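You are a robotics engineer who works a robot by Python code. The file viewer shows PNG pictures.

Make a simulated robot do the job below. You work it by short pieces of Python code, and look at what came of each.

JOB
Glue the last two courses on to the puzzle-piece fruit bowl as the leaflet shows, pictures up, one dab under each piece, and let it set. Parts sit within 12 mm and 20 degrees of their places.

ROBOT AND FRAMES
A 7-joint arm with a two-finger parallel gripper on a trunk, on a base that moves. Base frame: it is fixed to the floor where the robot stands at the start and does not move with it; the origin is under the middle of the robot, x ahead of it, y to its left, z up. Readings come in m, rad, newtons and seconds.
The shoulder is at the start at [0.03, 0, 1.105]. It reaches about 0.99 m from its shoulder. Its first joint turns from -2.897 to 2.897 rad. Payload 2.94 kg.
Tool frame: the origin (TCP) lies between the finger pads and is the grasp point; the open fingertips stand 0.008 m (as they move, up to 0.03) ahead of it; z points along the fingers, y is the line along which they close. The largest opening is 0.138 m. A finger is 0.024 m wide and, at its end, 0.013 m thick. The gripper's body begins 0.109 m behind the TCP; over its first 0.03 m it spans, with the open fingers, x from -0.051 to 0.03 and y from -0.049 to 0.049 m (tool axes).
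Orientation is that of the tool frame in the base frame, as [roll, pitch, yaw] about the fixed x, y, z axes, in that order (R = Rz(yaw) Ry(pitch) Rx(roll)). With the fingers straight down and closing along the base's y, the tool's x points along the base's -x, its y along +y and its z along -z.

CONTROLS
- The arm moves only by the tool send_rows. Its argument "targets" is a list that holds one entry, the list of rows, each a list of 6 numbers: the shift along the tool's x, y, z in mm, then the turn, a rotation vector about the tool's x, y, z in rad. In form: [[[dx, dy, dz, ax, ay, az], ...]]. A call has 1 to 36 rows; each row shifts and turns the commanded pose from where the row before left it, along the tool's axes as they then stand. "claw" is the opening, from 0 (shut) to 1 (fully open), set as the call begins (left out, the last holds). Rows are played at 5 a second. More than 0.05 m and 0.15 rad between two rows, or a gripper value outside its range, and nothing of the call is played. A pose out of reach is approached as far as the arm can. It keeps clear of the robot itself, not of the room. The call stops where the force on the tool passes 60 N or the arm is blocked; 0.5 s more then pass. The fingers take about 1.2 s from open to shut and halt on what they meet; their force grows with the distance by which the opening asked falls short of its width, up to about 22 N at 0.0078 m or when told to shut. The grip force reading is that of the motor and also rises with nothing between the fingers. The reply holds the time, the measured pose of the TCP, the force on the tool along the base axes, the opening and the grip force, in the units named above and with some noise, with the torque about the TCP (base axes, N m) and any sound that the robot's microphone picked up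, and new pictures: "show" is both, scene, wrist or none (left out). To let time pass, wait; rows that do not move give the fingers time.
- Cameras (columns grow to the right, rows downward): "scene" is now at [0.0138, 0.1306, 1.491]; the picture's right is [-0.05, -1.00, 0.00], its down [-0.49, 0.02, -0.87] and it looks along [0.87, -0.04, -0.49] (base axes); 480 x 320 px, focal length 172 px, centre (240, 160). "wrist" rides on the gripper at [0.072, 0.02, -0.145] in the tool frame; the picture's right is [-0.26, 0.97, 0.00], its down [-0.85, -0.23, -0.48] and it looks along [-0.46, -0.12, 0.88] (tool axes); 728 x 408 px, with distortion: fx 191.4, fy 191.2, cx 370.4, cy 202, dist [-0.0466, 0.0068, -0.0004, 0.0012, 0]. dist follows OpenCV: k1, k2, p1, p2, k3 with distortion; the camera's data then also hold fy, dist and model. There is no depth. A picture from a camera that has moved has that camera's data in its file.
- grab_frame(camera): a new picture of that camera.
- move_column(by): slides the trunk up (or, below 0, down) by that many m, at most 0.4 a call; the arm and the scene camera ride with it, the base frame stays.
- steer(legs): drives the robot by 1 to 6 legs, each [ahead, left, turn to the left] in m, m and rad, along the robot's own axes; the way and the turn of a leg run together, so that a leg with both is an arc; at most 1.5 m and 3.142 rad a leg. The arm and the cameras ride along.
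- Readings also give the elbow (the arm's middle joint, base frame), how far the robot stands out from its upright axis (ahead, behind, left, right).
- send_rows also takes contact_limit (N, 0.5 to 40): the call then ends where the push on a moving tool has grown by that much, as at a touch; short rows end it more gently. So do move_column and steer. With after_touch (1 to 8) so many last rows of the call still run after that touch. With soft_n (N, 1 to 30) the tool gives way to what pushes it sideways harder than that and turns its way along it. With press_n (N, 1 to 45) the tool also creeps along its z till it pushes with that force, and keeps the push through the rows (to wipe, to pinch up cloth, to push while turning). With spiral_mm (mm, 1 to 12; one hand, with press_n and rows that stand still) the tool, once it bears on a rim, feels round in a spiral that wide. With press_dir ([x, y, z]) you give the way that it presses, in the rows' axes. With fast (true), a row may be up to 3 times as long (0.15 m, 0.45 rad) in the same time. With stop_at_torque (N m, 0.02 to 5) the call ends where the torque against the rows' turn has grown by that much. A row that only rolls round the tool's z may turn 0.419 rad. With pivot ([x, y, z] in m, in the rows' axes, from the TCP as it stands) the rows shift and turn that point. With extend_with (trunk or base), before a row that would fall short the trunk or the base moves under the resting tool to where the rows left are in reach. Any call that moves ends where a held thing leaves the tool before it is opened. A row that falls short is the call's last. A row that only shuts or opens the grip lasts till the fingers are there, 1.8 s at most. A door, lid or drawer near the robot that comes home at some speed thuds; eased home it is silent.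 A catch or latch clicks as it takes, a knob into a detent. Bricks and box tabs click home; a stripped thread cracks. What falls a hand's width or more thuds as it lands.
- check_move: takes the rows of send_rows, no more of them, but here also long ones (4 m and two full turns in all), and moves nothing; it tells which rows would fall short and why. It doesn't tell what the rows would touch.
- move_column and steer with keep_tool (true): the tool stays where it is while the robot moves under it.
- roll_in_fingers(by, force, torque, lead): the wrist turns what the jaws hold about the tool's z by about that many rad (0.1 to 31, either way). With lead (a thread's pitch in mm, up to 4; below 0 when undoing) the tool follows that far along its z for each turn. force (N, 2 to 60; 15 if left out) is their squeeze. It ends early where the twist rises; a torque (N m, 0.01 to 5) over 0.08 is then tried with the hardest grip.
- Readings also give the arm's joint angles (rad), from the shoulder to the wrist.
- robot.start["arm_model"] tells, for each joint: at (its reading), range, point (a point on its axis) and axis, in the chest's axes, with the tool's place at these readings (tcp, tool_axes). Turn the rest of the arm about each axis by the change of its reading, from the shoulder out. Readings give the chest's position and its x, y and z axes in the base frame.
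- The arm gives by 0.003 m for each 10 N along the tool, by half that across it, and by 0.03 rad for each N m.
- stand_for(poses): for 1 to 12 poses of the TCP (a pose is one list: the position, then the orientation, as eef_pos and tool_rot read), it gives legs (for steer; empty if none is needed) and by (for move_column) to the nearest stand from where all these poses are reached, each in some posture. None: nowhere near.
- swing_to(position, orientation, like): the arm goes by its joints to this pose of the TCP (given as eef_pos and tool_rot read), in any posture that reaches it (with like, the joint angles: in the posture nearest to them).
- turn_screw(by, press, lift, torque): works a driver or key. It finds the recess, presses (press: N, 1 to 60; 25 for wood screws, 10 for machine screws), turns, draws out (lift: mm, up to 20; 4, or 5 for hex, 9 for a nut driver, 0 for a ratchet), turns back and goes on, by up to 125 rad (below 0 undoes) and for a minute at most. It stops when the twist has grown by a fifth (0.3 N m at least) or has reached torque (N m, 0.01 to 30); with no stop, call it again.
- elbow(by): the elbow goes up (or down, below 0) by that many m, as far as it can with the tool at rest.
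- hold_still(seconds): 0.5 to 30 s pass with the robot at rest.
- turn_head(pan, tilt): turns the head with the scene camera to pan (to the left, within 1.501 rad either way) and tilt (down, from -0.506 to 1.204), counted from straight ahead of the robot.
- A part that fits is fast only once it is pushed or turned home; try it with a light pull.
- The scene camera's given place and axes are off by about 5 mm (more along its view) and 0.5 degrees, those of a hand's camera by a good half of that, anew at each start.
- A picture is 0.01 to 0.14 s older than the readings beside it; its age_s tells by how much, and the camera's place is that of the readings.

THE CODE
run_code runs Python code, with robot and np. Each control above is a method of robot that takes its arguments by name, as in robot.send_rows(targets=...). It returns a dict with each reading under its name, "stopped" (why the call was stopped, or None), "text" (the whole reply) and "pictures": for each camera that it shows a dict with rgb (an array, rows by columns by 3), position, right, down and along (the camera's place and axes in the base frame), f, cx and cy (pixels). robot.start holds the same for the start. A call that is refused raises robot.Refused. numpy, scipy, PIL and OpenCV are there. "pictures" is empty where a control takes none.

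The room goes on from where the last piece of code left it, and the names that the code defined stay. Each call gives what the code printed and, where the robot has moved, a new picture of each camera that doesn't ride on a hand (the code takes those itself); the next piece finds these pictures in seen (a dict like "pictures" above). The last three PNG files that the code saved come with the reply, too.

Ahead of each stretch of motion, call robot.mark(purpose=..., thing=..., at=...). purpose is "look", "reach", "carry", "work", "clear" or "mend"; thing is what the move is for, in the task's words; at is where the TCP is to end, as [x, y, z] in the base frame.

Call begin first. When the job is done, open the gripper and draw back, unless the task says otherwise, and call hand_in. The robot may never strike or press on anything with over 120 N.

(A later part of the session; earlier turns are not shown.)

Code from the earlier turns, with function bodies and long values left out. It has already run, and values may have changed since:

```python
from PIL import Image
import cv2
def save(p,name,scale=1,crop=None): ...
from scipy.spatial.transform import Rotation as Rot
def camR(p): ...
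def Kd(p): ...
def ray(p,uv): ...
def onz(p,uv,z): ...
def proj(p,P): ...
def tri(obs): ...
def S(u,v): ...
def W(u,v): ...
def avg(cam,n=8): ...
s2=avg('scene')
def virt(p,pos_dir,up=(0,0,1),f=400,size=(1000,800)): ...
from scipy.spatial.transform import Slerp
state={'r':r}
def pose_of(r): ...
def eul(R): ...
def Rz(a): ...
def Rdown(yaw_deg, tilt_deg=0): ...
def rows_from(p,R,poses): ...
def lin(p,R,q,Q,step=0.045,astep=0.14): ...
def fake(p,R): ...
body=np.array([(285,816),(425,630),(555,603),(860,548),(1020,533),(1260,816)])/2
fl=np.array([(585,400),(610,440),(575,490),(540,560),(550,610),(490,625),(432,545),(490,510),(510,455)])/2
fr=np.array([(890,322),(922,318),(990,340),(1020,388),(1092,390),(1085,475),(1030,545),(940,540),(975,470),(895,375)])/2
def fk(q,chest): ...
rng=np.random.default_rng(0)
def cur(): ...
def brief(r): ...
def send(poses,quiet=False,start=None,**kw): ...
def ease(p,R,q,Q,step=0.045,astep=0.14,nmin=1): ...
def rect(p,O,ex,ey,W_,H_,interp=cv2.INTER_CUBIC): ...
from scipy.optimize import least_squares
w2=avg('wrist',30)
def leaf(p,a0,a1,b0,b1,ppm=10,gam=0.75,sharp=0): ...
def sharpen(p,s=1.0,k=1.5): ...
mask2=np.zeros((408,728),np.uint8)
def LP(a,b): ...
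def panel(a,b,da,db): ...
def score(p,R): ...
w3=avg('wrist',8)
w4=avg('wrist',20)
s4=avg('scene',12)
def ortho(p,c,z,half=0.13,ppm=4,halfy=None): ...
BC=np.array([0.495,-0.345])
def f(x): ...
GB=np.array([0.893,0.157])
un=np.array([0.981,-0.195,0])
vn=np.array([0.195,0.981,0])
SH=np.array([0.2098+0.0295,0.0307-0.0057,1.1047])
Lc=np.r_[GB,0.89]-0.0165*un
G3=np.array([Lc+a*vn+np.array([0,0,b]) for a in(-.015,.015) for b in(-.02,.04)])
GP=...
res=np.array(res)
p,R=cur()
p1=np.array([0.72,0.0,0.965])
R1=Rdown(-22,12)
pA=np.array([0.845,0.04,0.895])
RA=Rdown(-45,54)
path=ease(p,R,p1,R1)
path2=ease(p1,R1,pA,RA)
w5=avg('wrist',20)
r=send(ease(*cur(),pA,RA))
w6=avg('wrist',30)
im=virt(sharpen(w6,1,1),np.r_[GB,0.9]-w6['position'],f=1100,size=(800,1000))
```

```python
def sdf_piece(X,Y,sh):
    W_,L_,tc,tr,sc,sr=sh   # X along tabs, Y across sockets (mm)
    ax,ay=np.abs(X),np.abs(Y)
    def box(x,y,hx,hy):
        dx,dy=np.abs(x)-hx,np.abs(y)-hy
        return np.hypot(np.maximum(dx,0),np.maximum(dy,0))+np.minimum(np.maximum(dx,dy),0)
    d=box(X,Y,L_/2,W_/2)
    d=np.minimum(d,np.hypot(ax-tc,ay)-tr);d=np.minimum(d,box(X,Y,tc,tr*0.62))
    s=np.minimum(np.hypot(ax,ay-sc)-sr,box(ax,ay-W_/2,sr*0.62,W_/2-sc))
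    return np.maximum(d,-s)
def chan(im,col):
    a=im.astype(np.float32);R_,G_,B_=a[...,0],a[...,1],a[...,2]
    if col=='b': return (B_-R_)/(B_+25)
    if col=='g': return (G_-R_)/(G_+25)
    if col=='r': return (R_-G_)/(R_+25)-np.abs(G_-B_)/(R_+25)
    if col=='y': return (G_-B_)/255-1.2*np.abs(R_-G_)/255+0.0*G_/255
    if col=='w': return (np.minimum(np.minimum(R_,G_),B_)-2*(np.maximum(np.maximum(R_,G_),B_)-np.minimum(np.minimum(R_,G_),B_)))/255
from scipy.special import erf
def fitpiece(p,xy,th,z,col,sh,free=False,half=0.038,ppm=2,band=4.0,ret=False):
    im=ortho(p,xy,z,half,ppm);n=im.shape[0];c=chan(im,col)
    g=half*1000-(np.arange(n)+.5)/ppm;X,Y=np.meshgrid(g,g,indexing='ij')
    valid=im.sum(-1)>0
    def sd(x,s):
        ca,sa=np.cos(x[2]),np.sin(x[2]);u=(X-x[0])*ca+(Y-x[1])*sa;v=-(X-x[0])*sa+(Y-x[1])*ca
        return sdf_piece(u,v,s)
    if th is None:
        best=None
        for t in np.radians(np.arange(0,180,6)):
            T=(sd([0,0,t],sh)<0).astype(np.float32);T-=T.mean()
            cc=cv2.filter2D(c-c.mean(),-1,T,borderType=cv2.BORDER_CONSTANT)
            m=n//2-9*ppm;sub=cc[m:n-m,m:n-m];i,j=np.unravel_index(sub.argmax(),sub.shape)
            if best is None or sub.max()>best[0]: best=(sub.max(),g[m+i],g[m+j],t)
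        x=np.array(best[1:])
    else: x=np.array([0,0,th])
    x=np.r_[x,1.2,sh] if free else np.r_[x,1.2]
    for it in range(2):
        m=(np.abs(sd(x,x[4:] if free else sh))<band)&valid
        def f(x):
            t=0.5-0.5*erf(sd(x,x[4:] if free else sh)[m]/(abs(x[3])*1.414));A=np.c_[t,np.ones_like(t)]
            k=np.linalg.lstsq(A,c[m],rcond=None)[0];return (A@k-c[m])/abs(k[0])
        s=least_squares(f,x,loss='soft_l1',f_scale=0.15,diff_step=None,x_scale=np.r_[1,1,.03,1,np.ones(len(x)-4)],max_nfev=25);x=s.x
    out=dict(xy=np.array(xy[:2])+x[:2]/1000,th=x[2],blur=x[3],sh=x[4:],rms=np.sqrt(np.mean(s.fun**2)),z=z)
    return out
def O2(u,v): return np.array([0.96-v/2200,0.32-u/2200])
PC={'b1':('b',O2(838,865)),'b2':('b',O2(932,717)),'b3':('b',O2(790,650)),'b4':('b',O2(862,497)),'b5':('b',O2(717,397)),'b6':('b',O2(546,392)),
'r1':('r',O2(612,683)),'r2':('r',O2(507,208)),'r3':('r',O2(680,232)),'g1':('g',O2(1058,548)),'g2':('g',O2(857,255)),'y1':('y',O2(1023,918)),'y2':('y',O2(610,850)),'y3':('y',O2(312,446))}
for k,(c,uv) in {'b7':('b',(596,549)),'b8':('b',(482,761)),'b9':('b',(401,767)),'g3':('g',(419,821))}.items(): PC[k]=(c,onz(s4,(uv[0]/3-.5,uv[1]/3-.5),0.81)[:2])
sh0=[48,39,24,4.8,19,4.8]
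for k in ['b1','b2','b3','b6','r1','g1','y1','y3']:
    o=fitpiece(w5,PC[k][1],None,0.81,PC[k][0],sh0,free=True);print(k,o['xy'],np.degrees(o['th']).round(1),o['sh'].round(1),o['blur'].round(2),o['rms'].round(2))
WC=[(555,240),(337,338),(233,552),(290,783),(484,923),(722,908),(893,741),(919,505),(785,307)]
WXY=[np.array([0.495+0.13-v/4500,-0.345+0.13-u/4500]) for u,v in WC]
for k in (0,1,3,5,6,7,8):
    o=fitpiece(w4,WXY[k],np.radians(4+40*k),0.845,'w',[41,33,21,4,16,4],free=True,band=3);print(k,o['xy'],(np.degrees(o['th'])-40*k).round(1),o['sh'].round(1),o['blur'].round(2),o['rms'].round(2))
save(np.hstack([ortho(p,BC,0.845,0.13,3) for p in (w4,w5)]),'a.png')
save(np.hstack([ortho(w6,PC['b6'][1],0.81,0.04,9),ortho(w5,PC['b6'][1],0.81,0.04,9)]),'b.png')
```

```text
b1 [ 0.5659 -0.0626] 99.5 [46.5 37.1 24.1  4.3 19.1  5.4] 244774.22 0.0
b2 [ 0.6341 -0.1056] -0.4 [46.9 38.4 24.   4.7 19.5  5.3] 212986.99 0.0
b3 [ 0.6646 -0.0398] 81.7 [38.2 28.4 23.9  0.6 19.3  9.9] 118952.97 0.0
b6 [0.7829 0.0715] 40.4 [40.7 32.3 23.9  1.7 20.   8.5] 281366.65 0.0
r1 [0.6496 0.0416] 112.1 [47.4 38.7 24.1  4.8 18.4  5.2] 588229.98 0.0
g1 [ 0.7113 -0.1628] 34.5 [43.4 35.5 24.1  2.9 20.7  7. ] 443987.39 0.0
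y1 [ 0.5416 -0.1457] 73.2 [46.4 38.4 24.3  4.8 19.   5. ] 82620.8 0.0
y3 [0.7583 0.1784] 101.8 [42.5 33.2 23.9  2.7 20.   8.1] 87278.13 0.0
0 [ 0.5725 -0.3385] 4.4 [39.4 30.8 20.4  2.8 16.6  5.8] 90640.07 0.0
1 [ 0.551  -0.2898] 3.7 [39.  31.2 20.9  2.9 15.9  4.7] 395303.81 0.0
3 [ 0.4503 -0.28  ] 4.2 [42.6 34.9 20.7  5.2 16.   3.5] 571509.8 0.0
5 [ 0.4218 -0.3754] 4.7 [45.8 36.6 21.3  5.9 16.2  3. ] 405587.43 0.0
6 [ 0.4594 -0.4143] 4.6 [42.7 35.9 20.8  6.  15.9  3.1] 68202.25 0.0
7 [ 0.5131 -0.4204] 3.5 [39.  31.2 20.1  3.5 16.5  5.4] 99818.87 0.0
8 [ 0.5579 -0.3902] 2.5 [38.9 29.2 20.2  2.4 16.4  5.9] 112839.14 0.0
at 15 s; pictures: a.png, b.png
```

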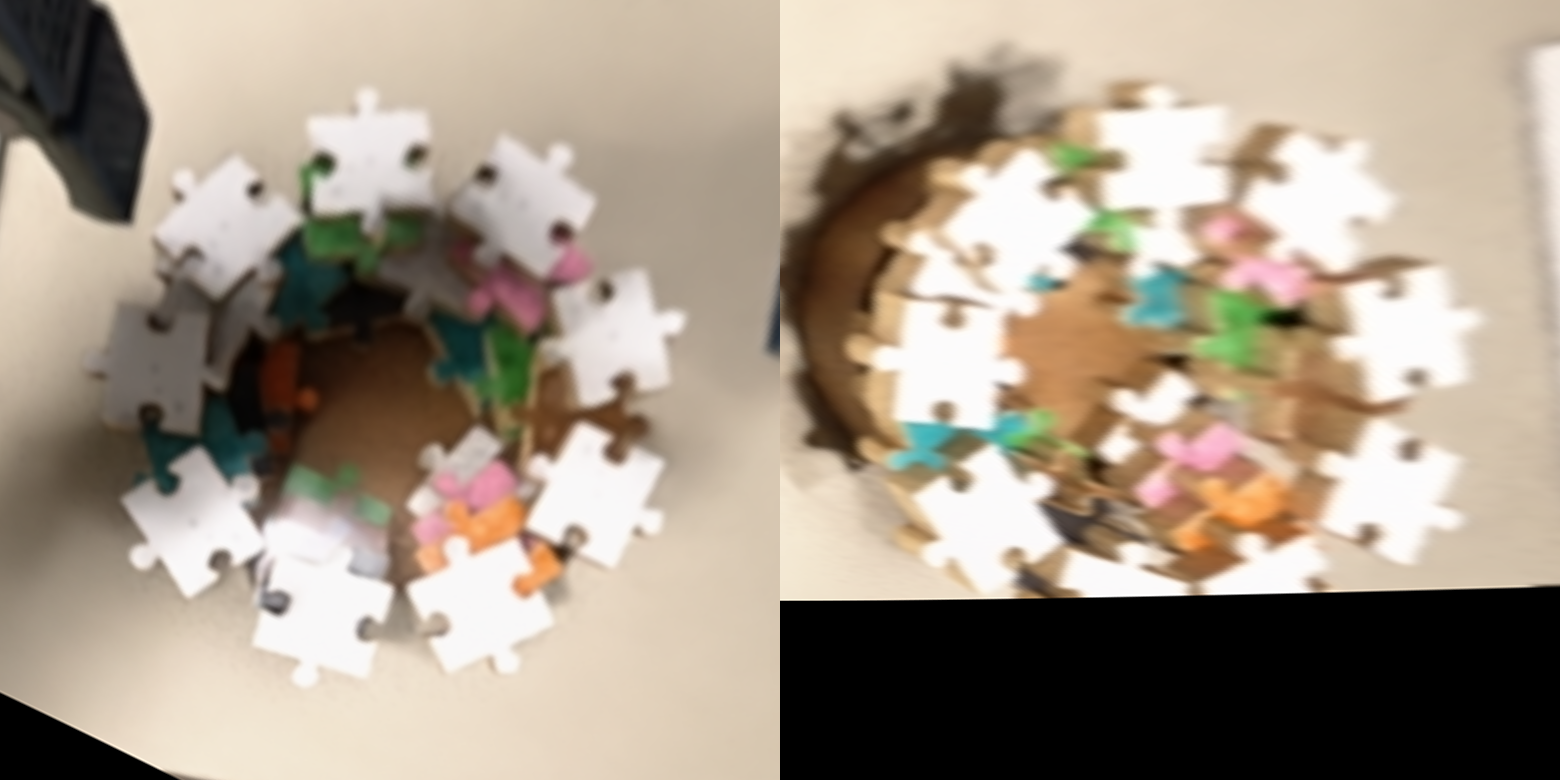

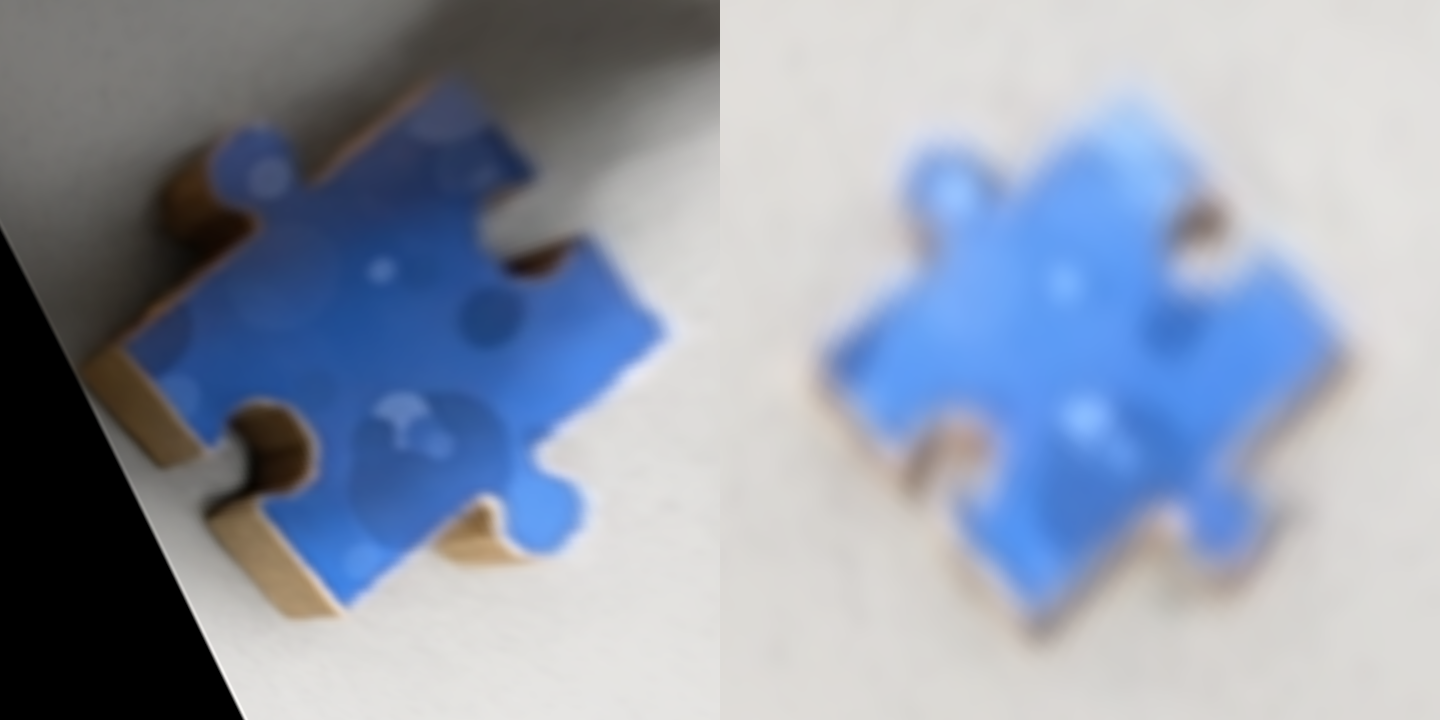

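```python
SHP=np.array([45,36,22.8,4.4,18,4.6])
def fitpiece(p,xy,th,z,col,sc=1.0,freesc=True,half=0.04,ppm=2,band=4.0,occ=None):
    im=ortho(p,xy,z,half,ppm);n=im.shape[0];c=chan(im,col)
    g=half*1000-(np.arange(n)+.5)/ppm;X,Y=np.meshgrid(g,g,indexing='ij')
    pm=dict(p);mm=np.ones((408,728),np.uint8) if occ is None else (1-occ).astype(np.uint8)
    mm=mm.copy();mm[:2]=0;mm[-2:]=0;mm[:,:3]=0;mm[:,-2:]=0;pm['rgb']=mm*255
    valid=ortho(pm,xy,z,half,ppm)>250
    def sd(x):
        s=x[4] if freesc else sc
        ca,sa=np.cos(x[2]),np.sin(x[2]);u=(X-x[0])*ca+(Y-x[1])*sa;v=-(X-x[0])*sa+(Y-x[1])*ca
        return sdf_piece(u,v,SHP*s)
    x=np.array([0,0,0 if th is None else th,1.0,sc])
    if valid.mean()<0.2: return None
    best=None;c0=np.where(valid,c-c[valid].mean(),0).astype(np.float32)
    for t in (np.radians(np.arange(0,180,6)) if th is None else [th]):
        d=sd([0,0,t,1,sc]);T=((d<0)*1.-((d>0)&(d<5))*1.5).astype(np.float32)
        cc=cv2.filter2D(c0,-1,T,borderType=cv2.BORDER_CONSTANT)
        m=n//2-(9 if th is None else 5)*ppm;sub=cc[m:n-m,m:n-m];i,j=np.unravel_index(sub.argmax(),sub.shape)
        if best is None or sub.max()>best[0]: best=(sub.max(),g[m+i],g[m+j],t)
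    x[:3]=best[1:]
    for it in range(2):
        m0=np.abs(sd(x))<band;m=m0&valid
        if m.sum()<0.3*m0.sum(): return None
        ins=np.median(c[m&(sd(x)<-1.5)]);outs=np.median(c[m&(sd(x)>1.5)]);k0=max(abs(ins-outs),0.03)
        def f(x):
            t=0.5-0.5*erf(sd(x)[m]/(x[3]*1.414));A=np.c_[t,np.ones_like(t)]
            k=np.linalg.lstsq(A,c[m],rcond=None)[0];return np.r_[(A@k-c[m])/k0,(x[4]-sc)*0.01]
        s=least_squares(f,x,loss='soft_l1',f_scale=0.2,x_scale=[1,1,.03,1,.03],bounds=([-15,-15,-9,0.4,.6],[15,15,9,3,1.4]),max_nfev=20);x=s.x
    return dict(xy=np.array(xy[:2])+x[:2]/1000,th=x[2],blur=x[3],sc=x[4],rms=np.sqrt(np.mean(s.fun**2)),z=z,vis=m.sum()/m0.sum())
def pm_(polys):
    m=np.zeros((408,728),np.uint8)
    for q in polys: cv2.fillPoly(m,[np.array(q).astype(np.int32)],1)
    return cv2.dilate(m,np.ones((5,5),np.uint8))
occ_open=pm_([body,fl,fr])
occ_mid=pm_([body,np.array([(660,362),(682,362),(692,405),(668,495),(640,590),(562,600),(582,462),(620,400)])/2,np.array([(790,330),(815,328),(852,348),(892,395),(930,548),(872,556),(830,460),(798,380)])/2])
obs=[]
views={'w3':(w3,occ_open),'w4':(w4,occ_open),'w5':(w5,occ_mid),'w6':(w6,occ_mid),'w2':(w2,occ_open)}
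TH={}
for vn_ in ['w5','w4','w6','w3']:
    p,oc=views[vn_]
    for k,(col,xy) in PC.items():
        o=fitpiece(p,xy,TH.get(k),0.813,col,occ=oc)
        if o and o['vis']>0.9 and o['rms']<0.3:
            TH.setdefault(k,o['th']);obs.append((vn_,k,o));print(vn_,k,o['xy'],np.degrees(o['th']).round(1),'sc %.3f bl %.1f rms %.2f'%(o['sc'],o['blur'],o['rms']))
for vn_ in ['w4','w5','w3','w2']:
    p,oc=views[vn_]
    for k in range(9):
        o=fitpiece(p,WXY[k],np.radians(4+40*k),0.845,'w',sc=0.9,occ=oc,band=3)
        if o and o['vis']>0.9 and o['rms']<0.45:
            obs.append((vn_,'w%d'%k,o));print(vn_,k,o['xy'],(np.degrees(o['th'])-40*k).round(1),'sc %.3f bl %.1f rms %.2f'%(o['sc'],o['blur'],o['rms']))
```

```text
w5 b1 [ 0.5667 -0.0612] 99.1 sc 1.031 bl 1.5 rms 0.13
w5 b2 [ 0.6342 -0.1037] -0.5 sc 1.025 bl 1.8 rms 0.13
w5 b3 [ 0.664  -0.0386] 81.5 sc 1.033 bl 1.7 rms 0.15
w5 b4 [ 0.733  -0.0719] 16.9 sc 1.025 bl 2.2 rms 0.15
w5 b6 [0.7814 0.0712] 40.1 sc 1.024 bl 1.8 rms 0.14
w5 r1 [0.6495 0.0418] 111.1 sc 1.037 bl 1.6 rms 0.20
w5 r2 [0.8641 0.089 ] 60.5 sc 1.029 bl 2.4 rms 0.15
w5 g1 [ 0.7107 -0.1605] 34.1 sc 1.016 bl 2.5 rms 0.16
w5 g2 [ 0.8429 -0.0696] 78.3 sc 1.006 bl 2.8 rms 0.20
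w5 y1 [ 0.5428 -0.1436] 73.3 sc 1.048 bl 1.6 rms 0.17
w5 y3 [0.7568 0.1772] 101.5 sc 1.054 bl 1.5 rms 0.14
w4 b1 [ 0.5635 -0.0622] 99.1 sc 1.029 bl 1.8 rms 0.21
w4 b2 [ 0.6301 -0.1052] -0.2 sc 1.028 bl 2.2 rms 0.17
w4 b3 [ 0.6597 -0.0402] 81.5 sc 1.026 bl 2.1 rms 0.22
w4 b4 [ 0.729  -0.0743] 16.2 sc 1.032 bl 2.4 rms 0.20
w4 b5 [ 0.7757 -0.0087] 71.9 sc 1.031 bl 3.0 rms 0.23
w4 b6 [0.7768 0.0686] 39.8 sc 1.008 bl 2.3 rms 0.20
w4 r1 [0.6451 0.0396] 111.2 sc 1.020 bl 1.7 rms 0.14
w4 r2 [0.8591 0.0856] 60.0 sc 0.966 bl 3.0 rms 0.25
w4 r3 [0.8497 0.0095] 63.0 sc 0.968 bl 3.0 rms 0.19
w4 g2 [ 0.8382 -0.0721] 79.7 sc 0.995 bl 3.0 rms 0.22
w4 y1 [ 0.538  -0.1461] 73.3 sc 1.045 bl 1.8 rms 0.23
w4 y2 [0.5707 0.0414] 77.4 sc 1.045 bl 1.8 rms 0.25
w6 b3 [ 0.6637 -0.0406] 81.7 sc 1.054 bl 1.4 rms 0.30
w6 r2 [0.8663 0.088 ] 60.8 sc 1.049 bl 1.4 rms 0.10
w6 r3 [0.8566 0.0116] 63.0 sc 1.044 bl 2.0 rms 0.14
w6 g1 [ 0.7109 -0.1624] 34.5 sc 0.988 bl 3.0 rms 0.28
w6 g2 [ 0.8444 -0.0713] 79.8 sc 1.004 bl 3.0 rms 0.25
w3 b6 [0.7742 0.0664] 40.0 sc 0.830 bl 3.0 rms 0.25
w3 r1 [0.6431 0.0375] 111.9 sc 1.007 bl 2.8 rms 0.22
w3 y2 [0.5689 0.0399] 76.9 sc 0.988 bl 3.0 rms 0.19
w3 y3 [0.7492 0.1714] 100.6 sc 0.974 bl 3.0 rms 0.24
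w3 b8 [0.6033 0.1315] 91.3 sc 0.996 bl 3.0 rms 0.27
w3 b9 [0.663  0.2002] 41.2 sc 0.970 bl 3.0 rms 0.22
w3 g3 [0.5929 0.2075] 69.6 sc 0.991 bl 2.7 rms 0.19
w4 0 [ 0.5729 -0.3387] 4.9 sc 0.934 bl 3.0 rms 0.43
w4 1 [ 0.5513 -0.2901] 3.7 sc 0.860 bl 1.4 rms 0.29
w4 3 [ 0.4502 -0.2802] 3.7 sc 0.887 bl 1.0 rms 0.34
w4 4 [ 0.42   -0.3227] 3.6 sc 0.902 bl 1.0 rms 0.39
w4 6 [ 0.4596 -0.4141] 4.0 sc 0.898 bl 1.6 rms 0.28
w4 7 [ 0.513  -0.4207] 3.6 sc 0.900 bl 3.0 rms 0.30
w5 0 [ 0.5724 -0.3436] 3.0 sc 0.898 bl 1.6 rms 0.29
w5 1 [ 0.5505 -0.2945] 4.0 sc 0.896 bl 1.7 rms 0.24
w5 2 [ 0.5034 -0.2714] 4.3 sc 0.896 bl 1.4 rms 0.25
w5 3 [ 0.4516 -0.2846] 4.8 sc 0.909 bl 1.4 rms 0.17
w5 6 [ 0.4608 -0.4195] 4.0 sc 0.907 bl 1.6 rms 0.33
w5 7 [ 0.5136 -0.425 ] 3.2 sc 0.875 bl 1.7 rms 0.31
w5 8 [ 0.5581 -0.3957] 4.4 sc 0.883 bl 2.4 rms 0.31
w3 1 [ 0.552  -0.2907] 3.8 sc 0.900 bl 2.1 rms 0.24
w3 2 [ 0.5052 -0.2672] 5.1 sc 0.891 bl 1.7 rms 0.29
w3 3 [ 0.4529 -0.2798] 4.0 sc 0.911 bl 1.6 rms 0.20
w3 4 [ 0.4219 -0.3231] 3.7 sc 0.896 bl 1.6 rms 0.11
w3 5 [ 0.4246 -0.3758] 3.7 sc 0.893 bl 1.5 rms 0.25
w3 6 [ 0.462  -0.4149] 4.2 sc 0.910 bl 2.0 rms 0.20
w3 7 [ 0.5152 -0.4204] 4.2 sc 0.879 bl 2.3 rms 0.24
w3 8 [ 0.5593 -0.3904] 3.5 sc 0.912 bl 2.1 rms 0.31
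w2 2 [ 0.5067 -0.2637] 3.9 sc 0.915 bl 2.7 rms 0.36
w2 4 [ 0.4231 -0.3182] 3.3 sc 0.900 bl 3.0 rms 0.32
w2 5 [ 0.4268 -0.3722] 3.3 sc 0.899 bl 1.4 rms 0.19
w2 6 [ 0.464  -0.4108] 3.1 sc 0.886 bl 1.6 rms 0.18
w2 7 [ 0.5168 -0.4163] 4.0 sc 0.891 bl 1.9 rms 0.19
at 15 s; pictures: none, as the robot has not moved
```

```python
def corr(p,cal,dv=None):
    q=dict(p);M=camR(p);M=Rot.from_matrix(M).as_matrix()
    pos=np.array(p['position'])+M@cal[:3];M=M@Rot.from_rotvec(cal[3:6]).as_matrix()
    if dv is not None: pos=pos+dv[:3];M=Rot.from_rotvec(dv[3:6]).as_matrix()@M
    q['position']=pos;q['right'],q['down'],q['along']=M[:,0],M[:,1],M[:,2];return q
OB=[(v,k,proj(views[v][0],np.r_[o['xy'],o['z']]),o) for v,k,o in obs]
def BA(OB,zprior=None,verbose=True):
    keys=sorted({k for _,k,_,_ in OB});vs=sorted({v for v,_,_,_ in OB})
    x0=np.r_[np.zeros(6),0.813,0.845,np.concatenate([[o['xy'] for _,kk,_,o in OB if kk==k][0] for k in keys]),np.zeros(6*len(vs))]
    def f(x):
        cal=x[:6];out=[cal[:3]/0.003,cal[3:]/0.005];P=x[8:8+2*len(keys)].reshape(-1,2);dv=x[8+2*len(keys):].reshape(-1,6)
        if zprior: out.append([(x[6+i]-z)/s for i,(z,s) in zprior.items()])
        for i,v in enumerate(vs):
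            c=corr(views[v][0],cal,dv[i]);sp=np.array([.003,.003,.0006]) if v in('w2','w3') else .0005
            out+=[dv[i,:3]/sp,dv[i,3:]/(np.array([.001,.001,.004]) if v in('w2','w3') else .001)]
            sel=[(k,uv) for vv,k,uv,_ in OB if vv==v]
            X=np.array([np.r_[P[keys.index(k)],x[7] if k[0]=='w' else x[6]] for k,_ in sel])
            out.append(((proj(c,X)-np.array([uv for _,uv in sel]))/0.35).ravel())
        return np.concatenate(out)
    s=least_squares(f,x0,loss='soft_l1',x_scale=0.001);x=s.x;sd=np.sqrt(np.diag(np.linalg.inv(s.jac.T@s.jac)))
    if verbose:
        print('cal',x[:6],'sd',sd[:6]);print('z',x[6:8],sd[6:8],'rms',np.sqrt(np.mean(s.fun**2)))
        for v,d in zip(vs,x[8+2*len(keys):].reshape(-1,6)):print(v,d)
    return x[:6],x[6],x[7],dict(zip(keys,x[8:8+2*len(keys)].reshape(-1,2)))
CAL,ZP,ZW,XY=BA(OB)
A=np.array([XY['w%d'%k] for k in range(9)]);BC=A.mean(0);d=A-BC
print(BC,np.linalg.norm(d,axis=1),(np.degrees(np.arctan2(d[:,1],d[:,0]))-40*np.arange(9))%360)
print({k:v for k,v in XY.items() if k[0]!='w'})
c5,c6,c4=corr(w5,CAL),corr(w6,CAL),corr(w4,CAL)
def side(c,xy,zc=0.88,hw=0.04,hh=0.085,ppm=6):
    v=np.array(xy)-c['position'][:2];v/=np.linalg.norm(v);rt=np.array([v[1],-v[0],0]);print('right axis',rt)
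    return rect(c,np.r_[xy,zc+hh]-hw*rt,2*hw*rt,np.array([0,0,-2*hh]),int(2000*hw*ppm),int(2000*hh*ppm))
GB=np.array([0.889,0.156])
save(np.hstack([side(c,GB) for c in (c6,c5,corr(w3,CAL))]),'a.png')
```

```text
cal [-0.0004 -0.0003 -0.0028 -0.0024 -0.0006  0.0026] sd [0.0025 0.0013 0.0016 0.0017 0.0016 0.0019]
z [0.8129 0.8497] [0.0017 0.0017] rms 0.5001562832037133
w2 [-0.0014 -0.0003 -0.0001 -0.      0.      0.0003]
w3 [-0.0004  0.0003  0.0002  0.0008 -0.0004  0.0007]
w4 [ 0.0003 -0.0001 -0.0003 -0.     -0.0004 -0.0003]
w5 [-0.0003  0.0003  0.0004 -0.0003  0.0013 -0.0003]
w6 [-0.     -0.0001 -0.0001 -0.0002  0.0001  0.0001]
[ 0.4933 -0.3441] [0.0772 0.0771 0.0773 0.0771 0.0771 0.0773 0.0774 0.0774 0.0775] [4.0343 4.0079 3.512  3.8373 3.5952 3.7124 3.815  3.5972 3.7338]
{'b1': array([ 0.5642, -0.0608]), 'b2': array([ 0.6319, -0.1039]), 'b3': array([ 0.6619, -0.0384]), 'b4': array([ 0.7319, -0.0725]), 'b5': array([ 0.7796, -0.0063]), 'b6': array([0.781 , 0.0718]), 'b8': array([0.6072, 0.1374]), 'b9': array([0.6681, 0.2074]), 'g1': array([ 0.7088, -0.1616]), 'g2': array([ 0.8428, -0.0704]), 'g3': array([0.5968, 0.2145]), 'r1': array([0.6477, 0.0425]), 'r2': array([0.8649, 0.0894]), 'r3': array([0.8552, 0.0125]), 'y1': array([ 0.5393, -0.1445]), 'y2': array([0.5722, 0.0442]), 'y3': array([0.7563, 0.1788])}
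right axis [-0.074  -0.9973  0.    ]
right axis [ 0.3617 -0.9323  0.    ]
right axis [ 0.5998 -0.8002  0.    ]
at 15 s; pictures: a.png
```

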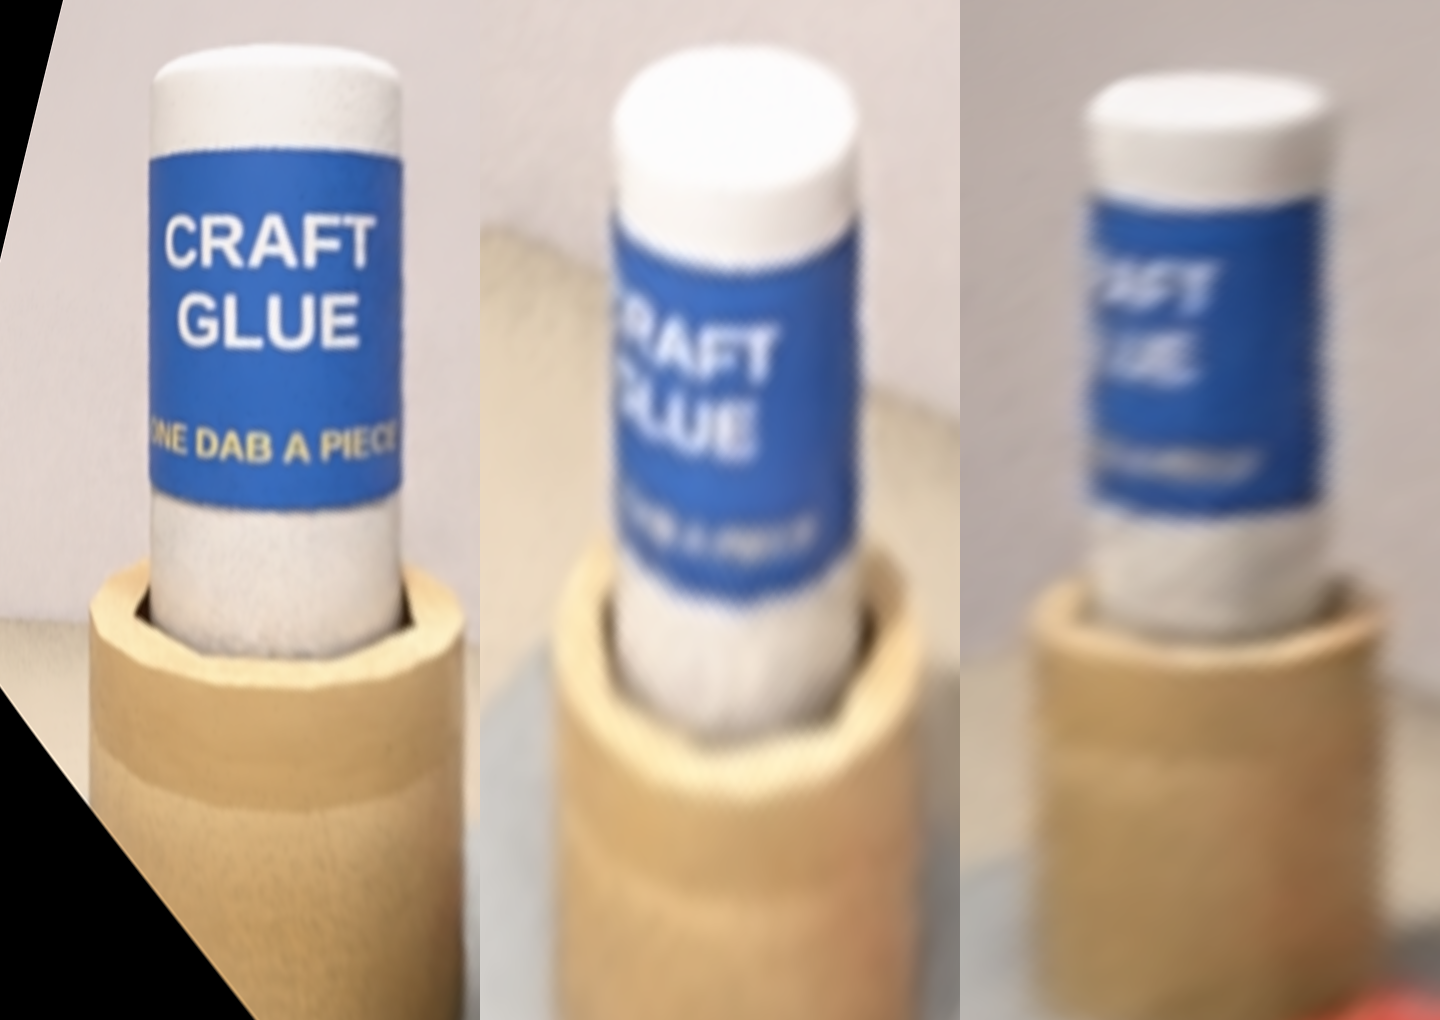

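```python
from scipy.interpolate import PchipInterpolator, CubicSpline
def curve(wps,step=0.044,astep=0.135,v0=0.5,v1=0.4,rnd=0.03):
    """rows through waypoints [(p,R),...]; corners rounded, eased at both ends"""
    P=np.array([w[0] for w in wps],float);Rs=Rot.from_matrix(np.array([w[1] for w in wps]))
    seg=[max(np.linalg.norm(P[i+1]-P[i])/step,(Rs[i].inv()*Rs[i+1]).magnitude()/astep,1e-3) for i in range(len(P)-1)]
    t=np.r_[0,np.cumsum(seg)];tt=np.linspace(0,t[-1],400)
    PP=PchipInterpolator(t,P)(tt);RR=Slerp(t,Rs)(tt)
    ds=np.maximum(np.linalg.norm(np.diff(PP,axis=0),axis=1)/step,(RR[:-1].inv()*RR[1:]).magnitude()/astep)
    s=np.r_[0,np.cumsum(ds+1e-9)];L=s[-1]
    if L<=0.5: v=np.ones(1)
    elif L<=v0+v1: v=np.array([v0,v1])
    else: v=np.r_[v0,np.ones(int(np.ceil(L-v0-v1))),v1]
    q=np.interp(np.cumsum(v)/v.sum()*L,s,tt);q[-1]=t[-1]
    return list(zip(PchipInterpolator(t,P)(q),Slerp(t,Rs)(np.clip(q,0,t[-1])).as_matrix()))
GB=np.array([0.8828,0.1505]);RG=Rdown(-11)
GPd=np.array([(x,y,z) for x in(-.013,.013) for y in(-.042,-.028,.028,.042) for z in(.028,0,-.03)]+[(x,y,z) for x in(-.018,.018) for y in(-.06,.06) for z in(-.04,-.08)]+[(x,y,z) for x in(-.055,0,.04) for y in(-.07,0,.07) for z in(-.109,-.15,-.2)]+[(.11,y,z) for y in(-.02,.02,.06) for z in(-.12,-.19)])
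def clr(path):
    out=[]
    for p,R in path:
        Q=p+GPd@R.T;out.append(np.hypot(np.maximum(np.linalg.norm(Q[:,:2]-GB,axis=1)-0.02,0),np.maximum(Q[:,2]-0.955,0)).min())
    return np.array(out)
path=curve([cur(),((0.835,0.07,0.99),Rdown(-30,30)),(np.r_[GB,1.0],RG)])
print(clr(path),robot.check_move(targets=[rows_from(*cur(),path)])['text'])
robot.mark(purpose='reach',thing='glue bottle',at=[*GB,0.925])
r=send(path)
w7=avg('wrist',15);c7=corr(w7,CAL)
def draw(c,curves,crop=None,scale=4,col=(255,0,0)):
    im=Image.fromarray(c['rgb']);crop=crop or (0,0,728,408);im=im.crop(crop);im=np.array(im.resize((im.width*scale,im.height*scale),Image.BICUBIC))
    for P in curves:
        uv=(proj(c,np.array(P))-np.array(crop[:2])+.5)*scale-.5
        cv2.polylines(im,[(uv*16).astype(np.int32)],False,col,1,cv2.LINE_AA,4)
    return im
def circ(xy,z,r_): a=np.linspace(0,2*np.pi,60);return np.c_[xy[0]+r_*np.cos(a),xy[1]+r_*np.sin(a),np.full(60,z)]
save(w7,'a.png',2);save(draw(c7,[circ(GB,0.951,0.02),circ(GB,0.868,0.03)],(290,90,450,240),6),'b.png');print(r['text'])
```

```text
[0.0279 0.0297 0.0436 0.0364 0.0269 0.0174 0.0122 0.0142 0.0169 0.0202] every row is in reach
t 17.8 pos [0.8812 0.1527 1.0006] rot [-3.14   0.002  2.956] F [-0.3, 0.5, -0.1] gap 0.0556 grip 0.1   []
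time_s: 17.8
eef_pos: [0.8812, 0.1527, 1.0006]
tool_rot: [-3.14, 0.002, 2.956]
ft_force: [-0.3, 0.5, -0.1]
moment: [-0.03, 0.04, 0.0]
finger_gap: 0.0556
grip_force: 0.1
joint angles: [-0.681, 0.998, -0.756, 0.846, 0.616, 1.47, 0.131]
elbow: [0.5245, 0.152, 1.2767]
joints allow a turn about the tool's z of: [2.967, -3.316]
trunk travel left (down, up): [-0.325, 0.129]
robot x, y, heading: [0.2104, 0.0289, -0.185]
stands out: [0.687, 0.283, 0.297, 0.283]
chest position: [0.2096, 0.0307, 1.1045]
chest axes: [[0.9821, -0.1886, -0.0001], [0.1886, 0.9821, 0.0], [0.0001, 0.0, 1.0]]
head pan, tilt: [-0.6, 0.7]
at 18 s; pictures: scene, a.png, b.png
```

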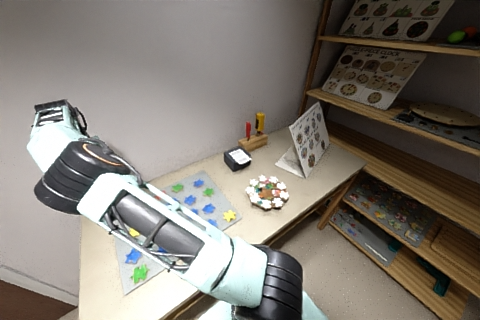

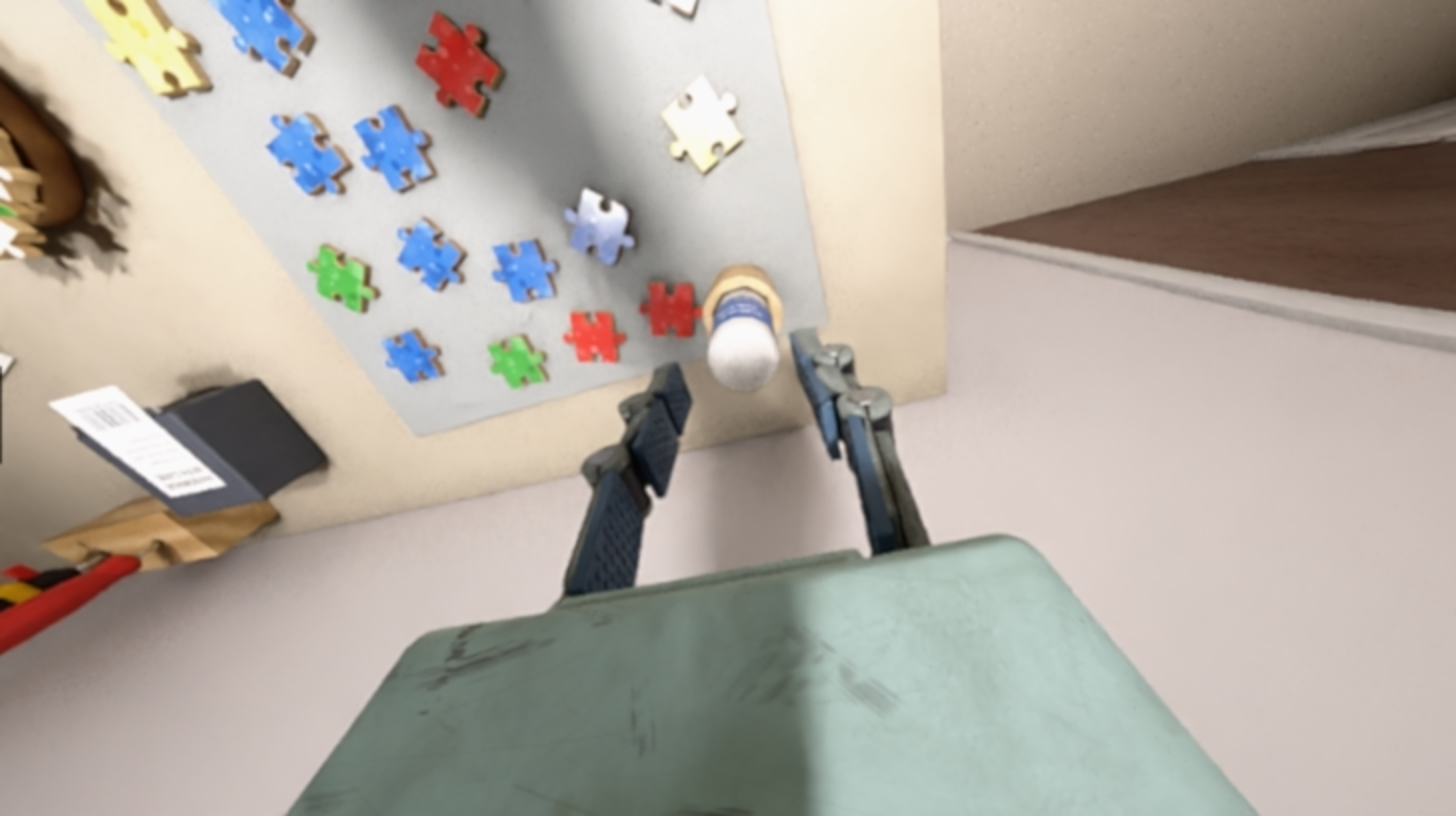

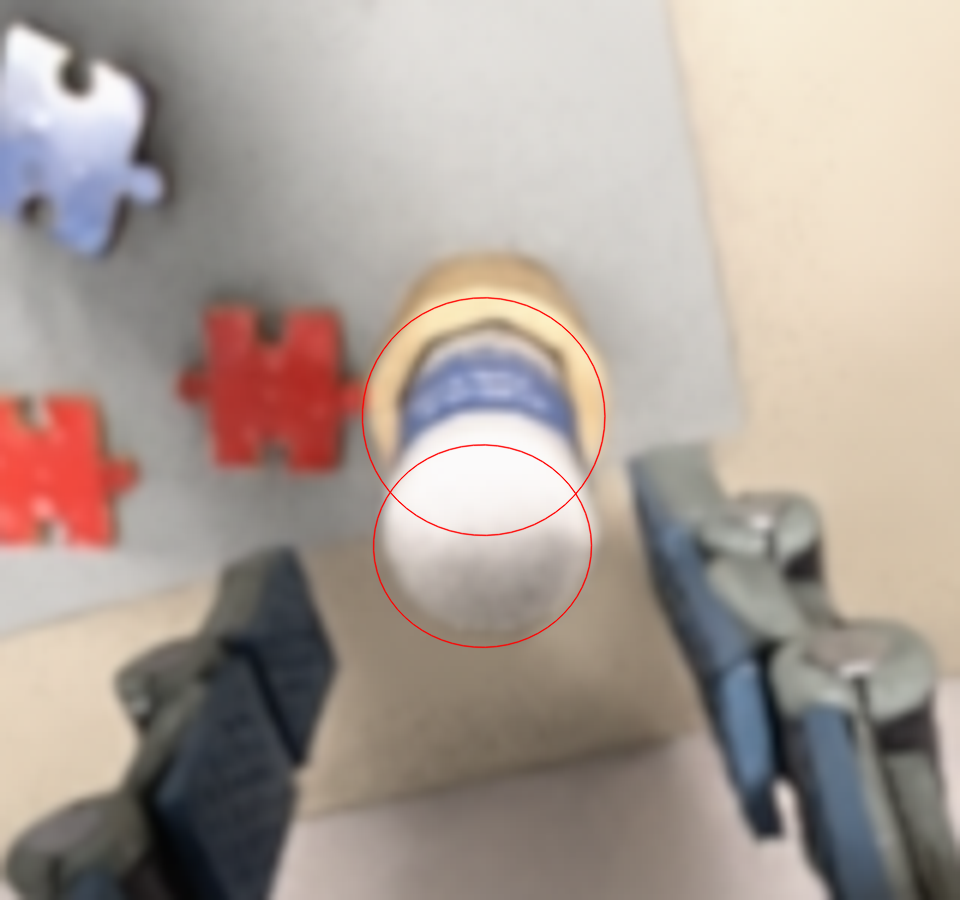

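```python
ps=[robot.grab_frame(camera='wrist')['pictures']['wrist'] for i in range(6)]
print(np.std([q['position'] for q in ps],0),np.std([q['along'] for q in ps],0))
GB=np.array([0.8816,0.1525])
def claw(mm): return float(mm/138.5)
r=send(curve([cur(),(np.r_[GB,0.925],RG)],step=0.03))
w8=avg('wrist',6)
r=robot.send_rows(targets=[[[0,0,0,0,0,0]]],claw=claw(36.0));state['r']=r;print(r['text'])
w9=avg('wrist',10);save(np.hstack([draw(corr(w,CAL),[circ(GB,0.951,0.02)],(280,120,460,320),4) for w in (w8,w9)]),'a.png')
```

```text
[0. 0. 0.] [0. 0. 0.]
t 18.9 pos [0.8813 0.1515 0.9241] rot [-3.141 -0.001  2.949] F [-0.8, 0.2, 0.0] gap 0.0556 grip 0.1   []
time_s: 20.0
eef_pos: [0.8803, 0.153, 0.9252]
tool_rot: [3.139, 0.004, 2.949]
ft_force: [1.7, 1.6, 0.7]
mean force: [0.43, 1.07, 0.26]
moment: [0.06, -0.09, 0.03]
finger_gap: 0.0395
grip_force: 8.4
joint angles: [-0.705, 1.058, -0.744, 0.969, 0.658, 1.312, 0.093]
elbow: [0.5346, 0.1658, 1.2593]
joints allow a turn about the tool's z of: [2.967, -3.491]
trunk travel left (down, up): [-0.325, 0.129]
robot x, y, heading: [0.2104, 0.0289, -0.185]
stands out: [0.687, 0.283, 0.294, 0.283]
chest position: [0.2097, 0.0323, 1.1041]
chest axes: [[0.9821, -0.1885, -0.0001], [0.1885, 0.9821, -0.0002], [0.0001, 0.0002, 1.0]]
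head pan, tilt: [-0.599, 0.7]
at 20 s; pictures: scene, a.png
```

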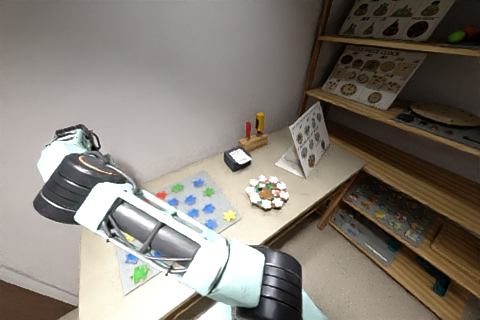

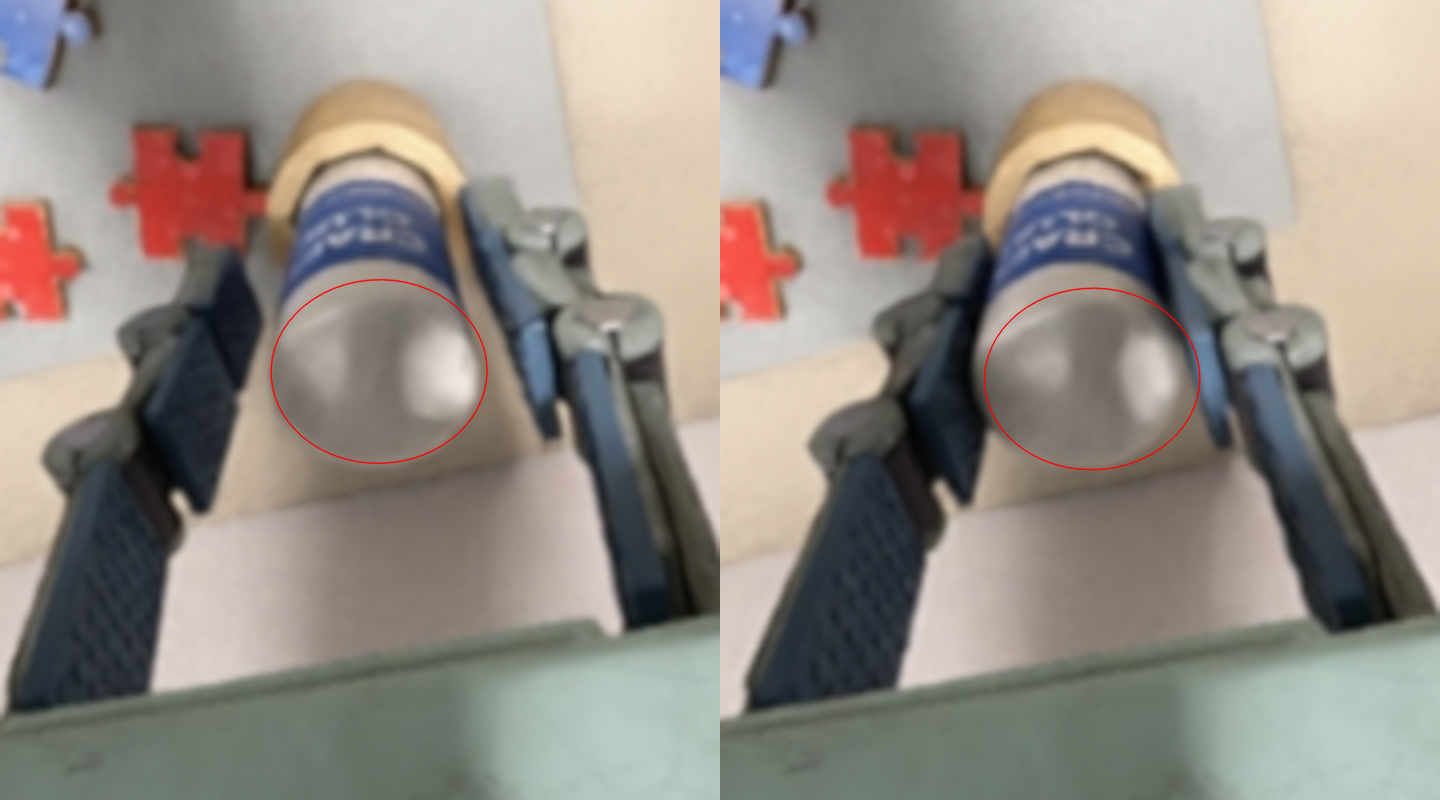

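```python
GRASP=np.array([0.8808,0.1523,0.9247])
RW,AW=0.0773,3.76
def ringpt(R_,a,dr=0,dt=0):
    a=np.radians(a);return BC+(R_+dr)*np.array([np.cos(a),np.sin(a)])+dt*np.array([-np.sin(a),np.cos(a)])
def dabW(k): return ringpt(RW,AW+40*k,0.006,0.0075)
print(dabW(4),dabW(5),dabW(6))
tgt=np.r_[dabW(4),0.992]
robot.mark(purpose='carry',thing='glue bottle',at=tgt.tolist())
p,R=cur()
path=curve([(p,R),(np.r_[GRASP[:2],0.96],RG),(np.r_[GRASP[:2],0.997],RG),(np.r_[GRASP[:2]+[-0.03,-0.03],1.02],RG),(np.r_[dabW(4)+[0.04,0.04],1.015],RG),(tgt,RG)],v0=0.35)
print(np.array([q for q,_ in path])[:7],len(path));print(robot.check_move(targets=[rows_from(p,R,path)])['text'])
r=send(path);print(r['text'])
w10=avg('wrist',15);c10=corr(w10,CAL);p,R=cur()
save(w10,'a.png',2)
cv=[circ(p[:2],p[2]+dz,0.02) for dz in(0.026,-0.06)]+[circ(dabW(4),ZW,0.002)]
save(draw(c10,cv,(290,100,450,260),6),'b.png')
s10=avg('scene',10);save(s10,'c.png',6,(200,110,340,250))
```

```text
[ 0.4112 -0.328 ] [ 0.4201 -0.3845] [ 0.4632 -0.4221]
[[0.8806 0.1526 0.9401]
 [0.8808 0.1523 0.9828]
 [0.8662 0.1377 1.0148]
 [0.8366 0.108  1.02  ]
 [0.8067 0.0776 1.02  ]
 [0.7769 0.0471 1.0199]
 [0.7472 0.0165 1.0198]] 19
every row is in reach
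t 24.2 pos [ 0.4119 -0.3287  0.9935] rot [-3.141  0.     2.951] F [1.0, 0.5, -0.5] gap 0.0395 grip 8.9   []
time_s: 24.2
eef_pos: [0.4119, -0.3287, 0.9935]
tool_rot: [-3.141, 0.0, 2.951]
ft_force: [1.0, 0.5, -0.5]
moment: [-0.04, 0.0, 0.0]
finger_gap: 0.0395
grip_force: 8.9
joint angles: [-0.035, 0.339, -1.112, 2.056, 0.37, 0.963, -1.269]
elbow: [0.3688, -0.0257, 1.4367]
joints allow a turn about the tool's z of: [5.061, -1.92]
trunk travel left (down, up): [-0.325, 0.129]
robot x, y, heading: [0.2104, 0.0289, -0.185]
stands out: [0.318, 0.283, 0.283, 0.362]
chest position: [0.2094, 0.0305, 1.105]
chest axes: [[0.9821, -0.1885, 0.0], [0.1885, 0.9821, 0.0], [0.0, 0.0, 1.0]]
head pan, tilt: [-0.6, 0.7]
at 24 s; pictures: scene, a.png, b.png, c.png
```

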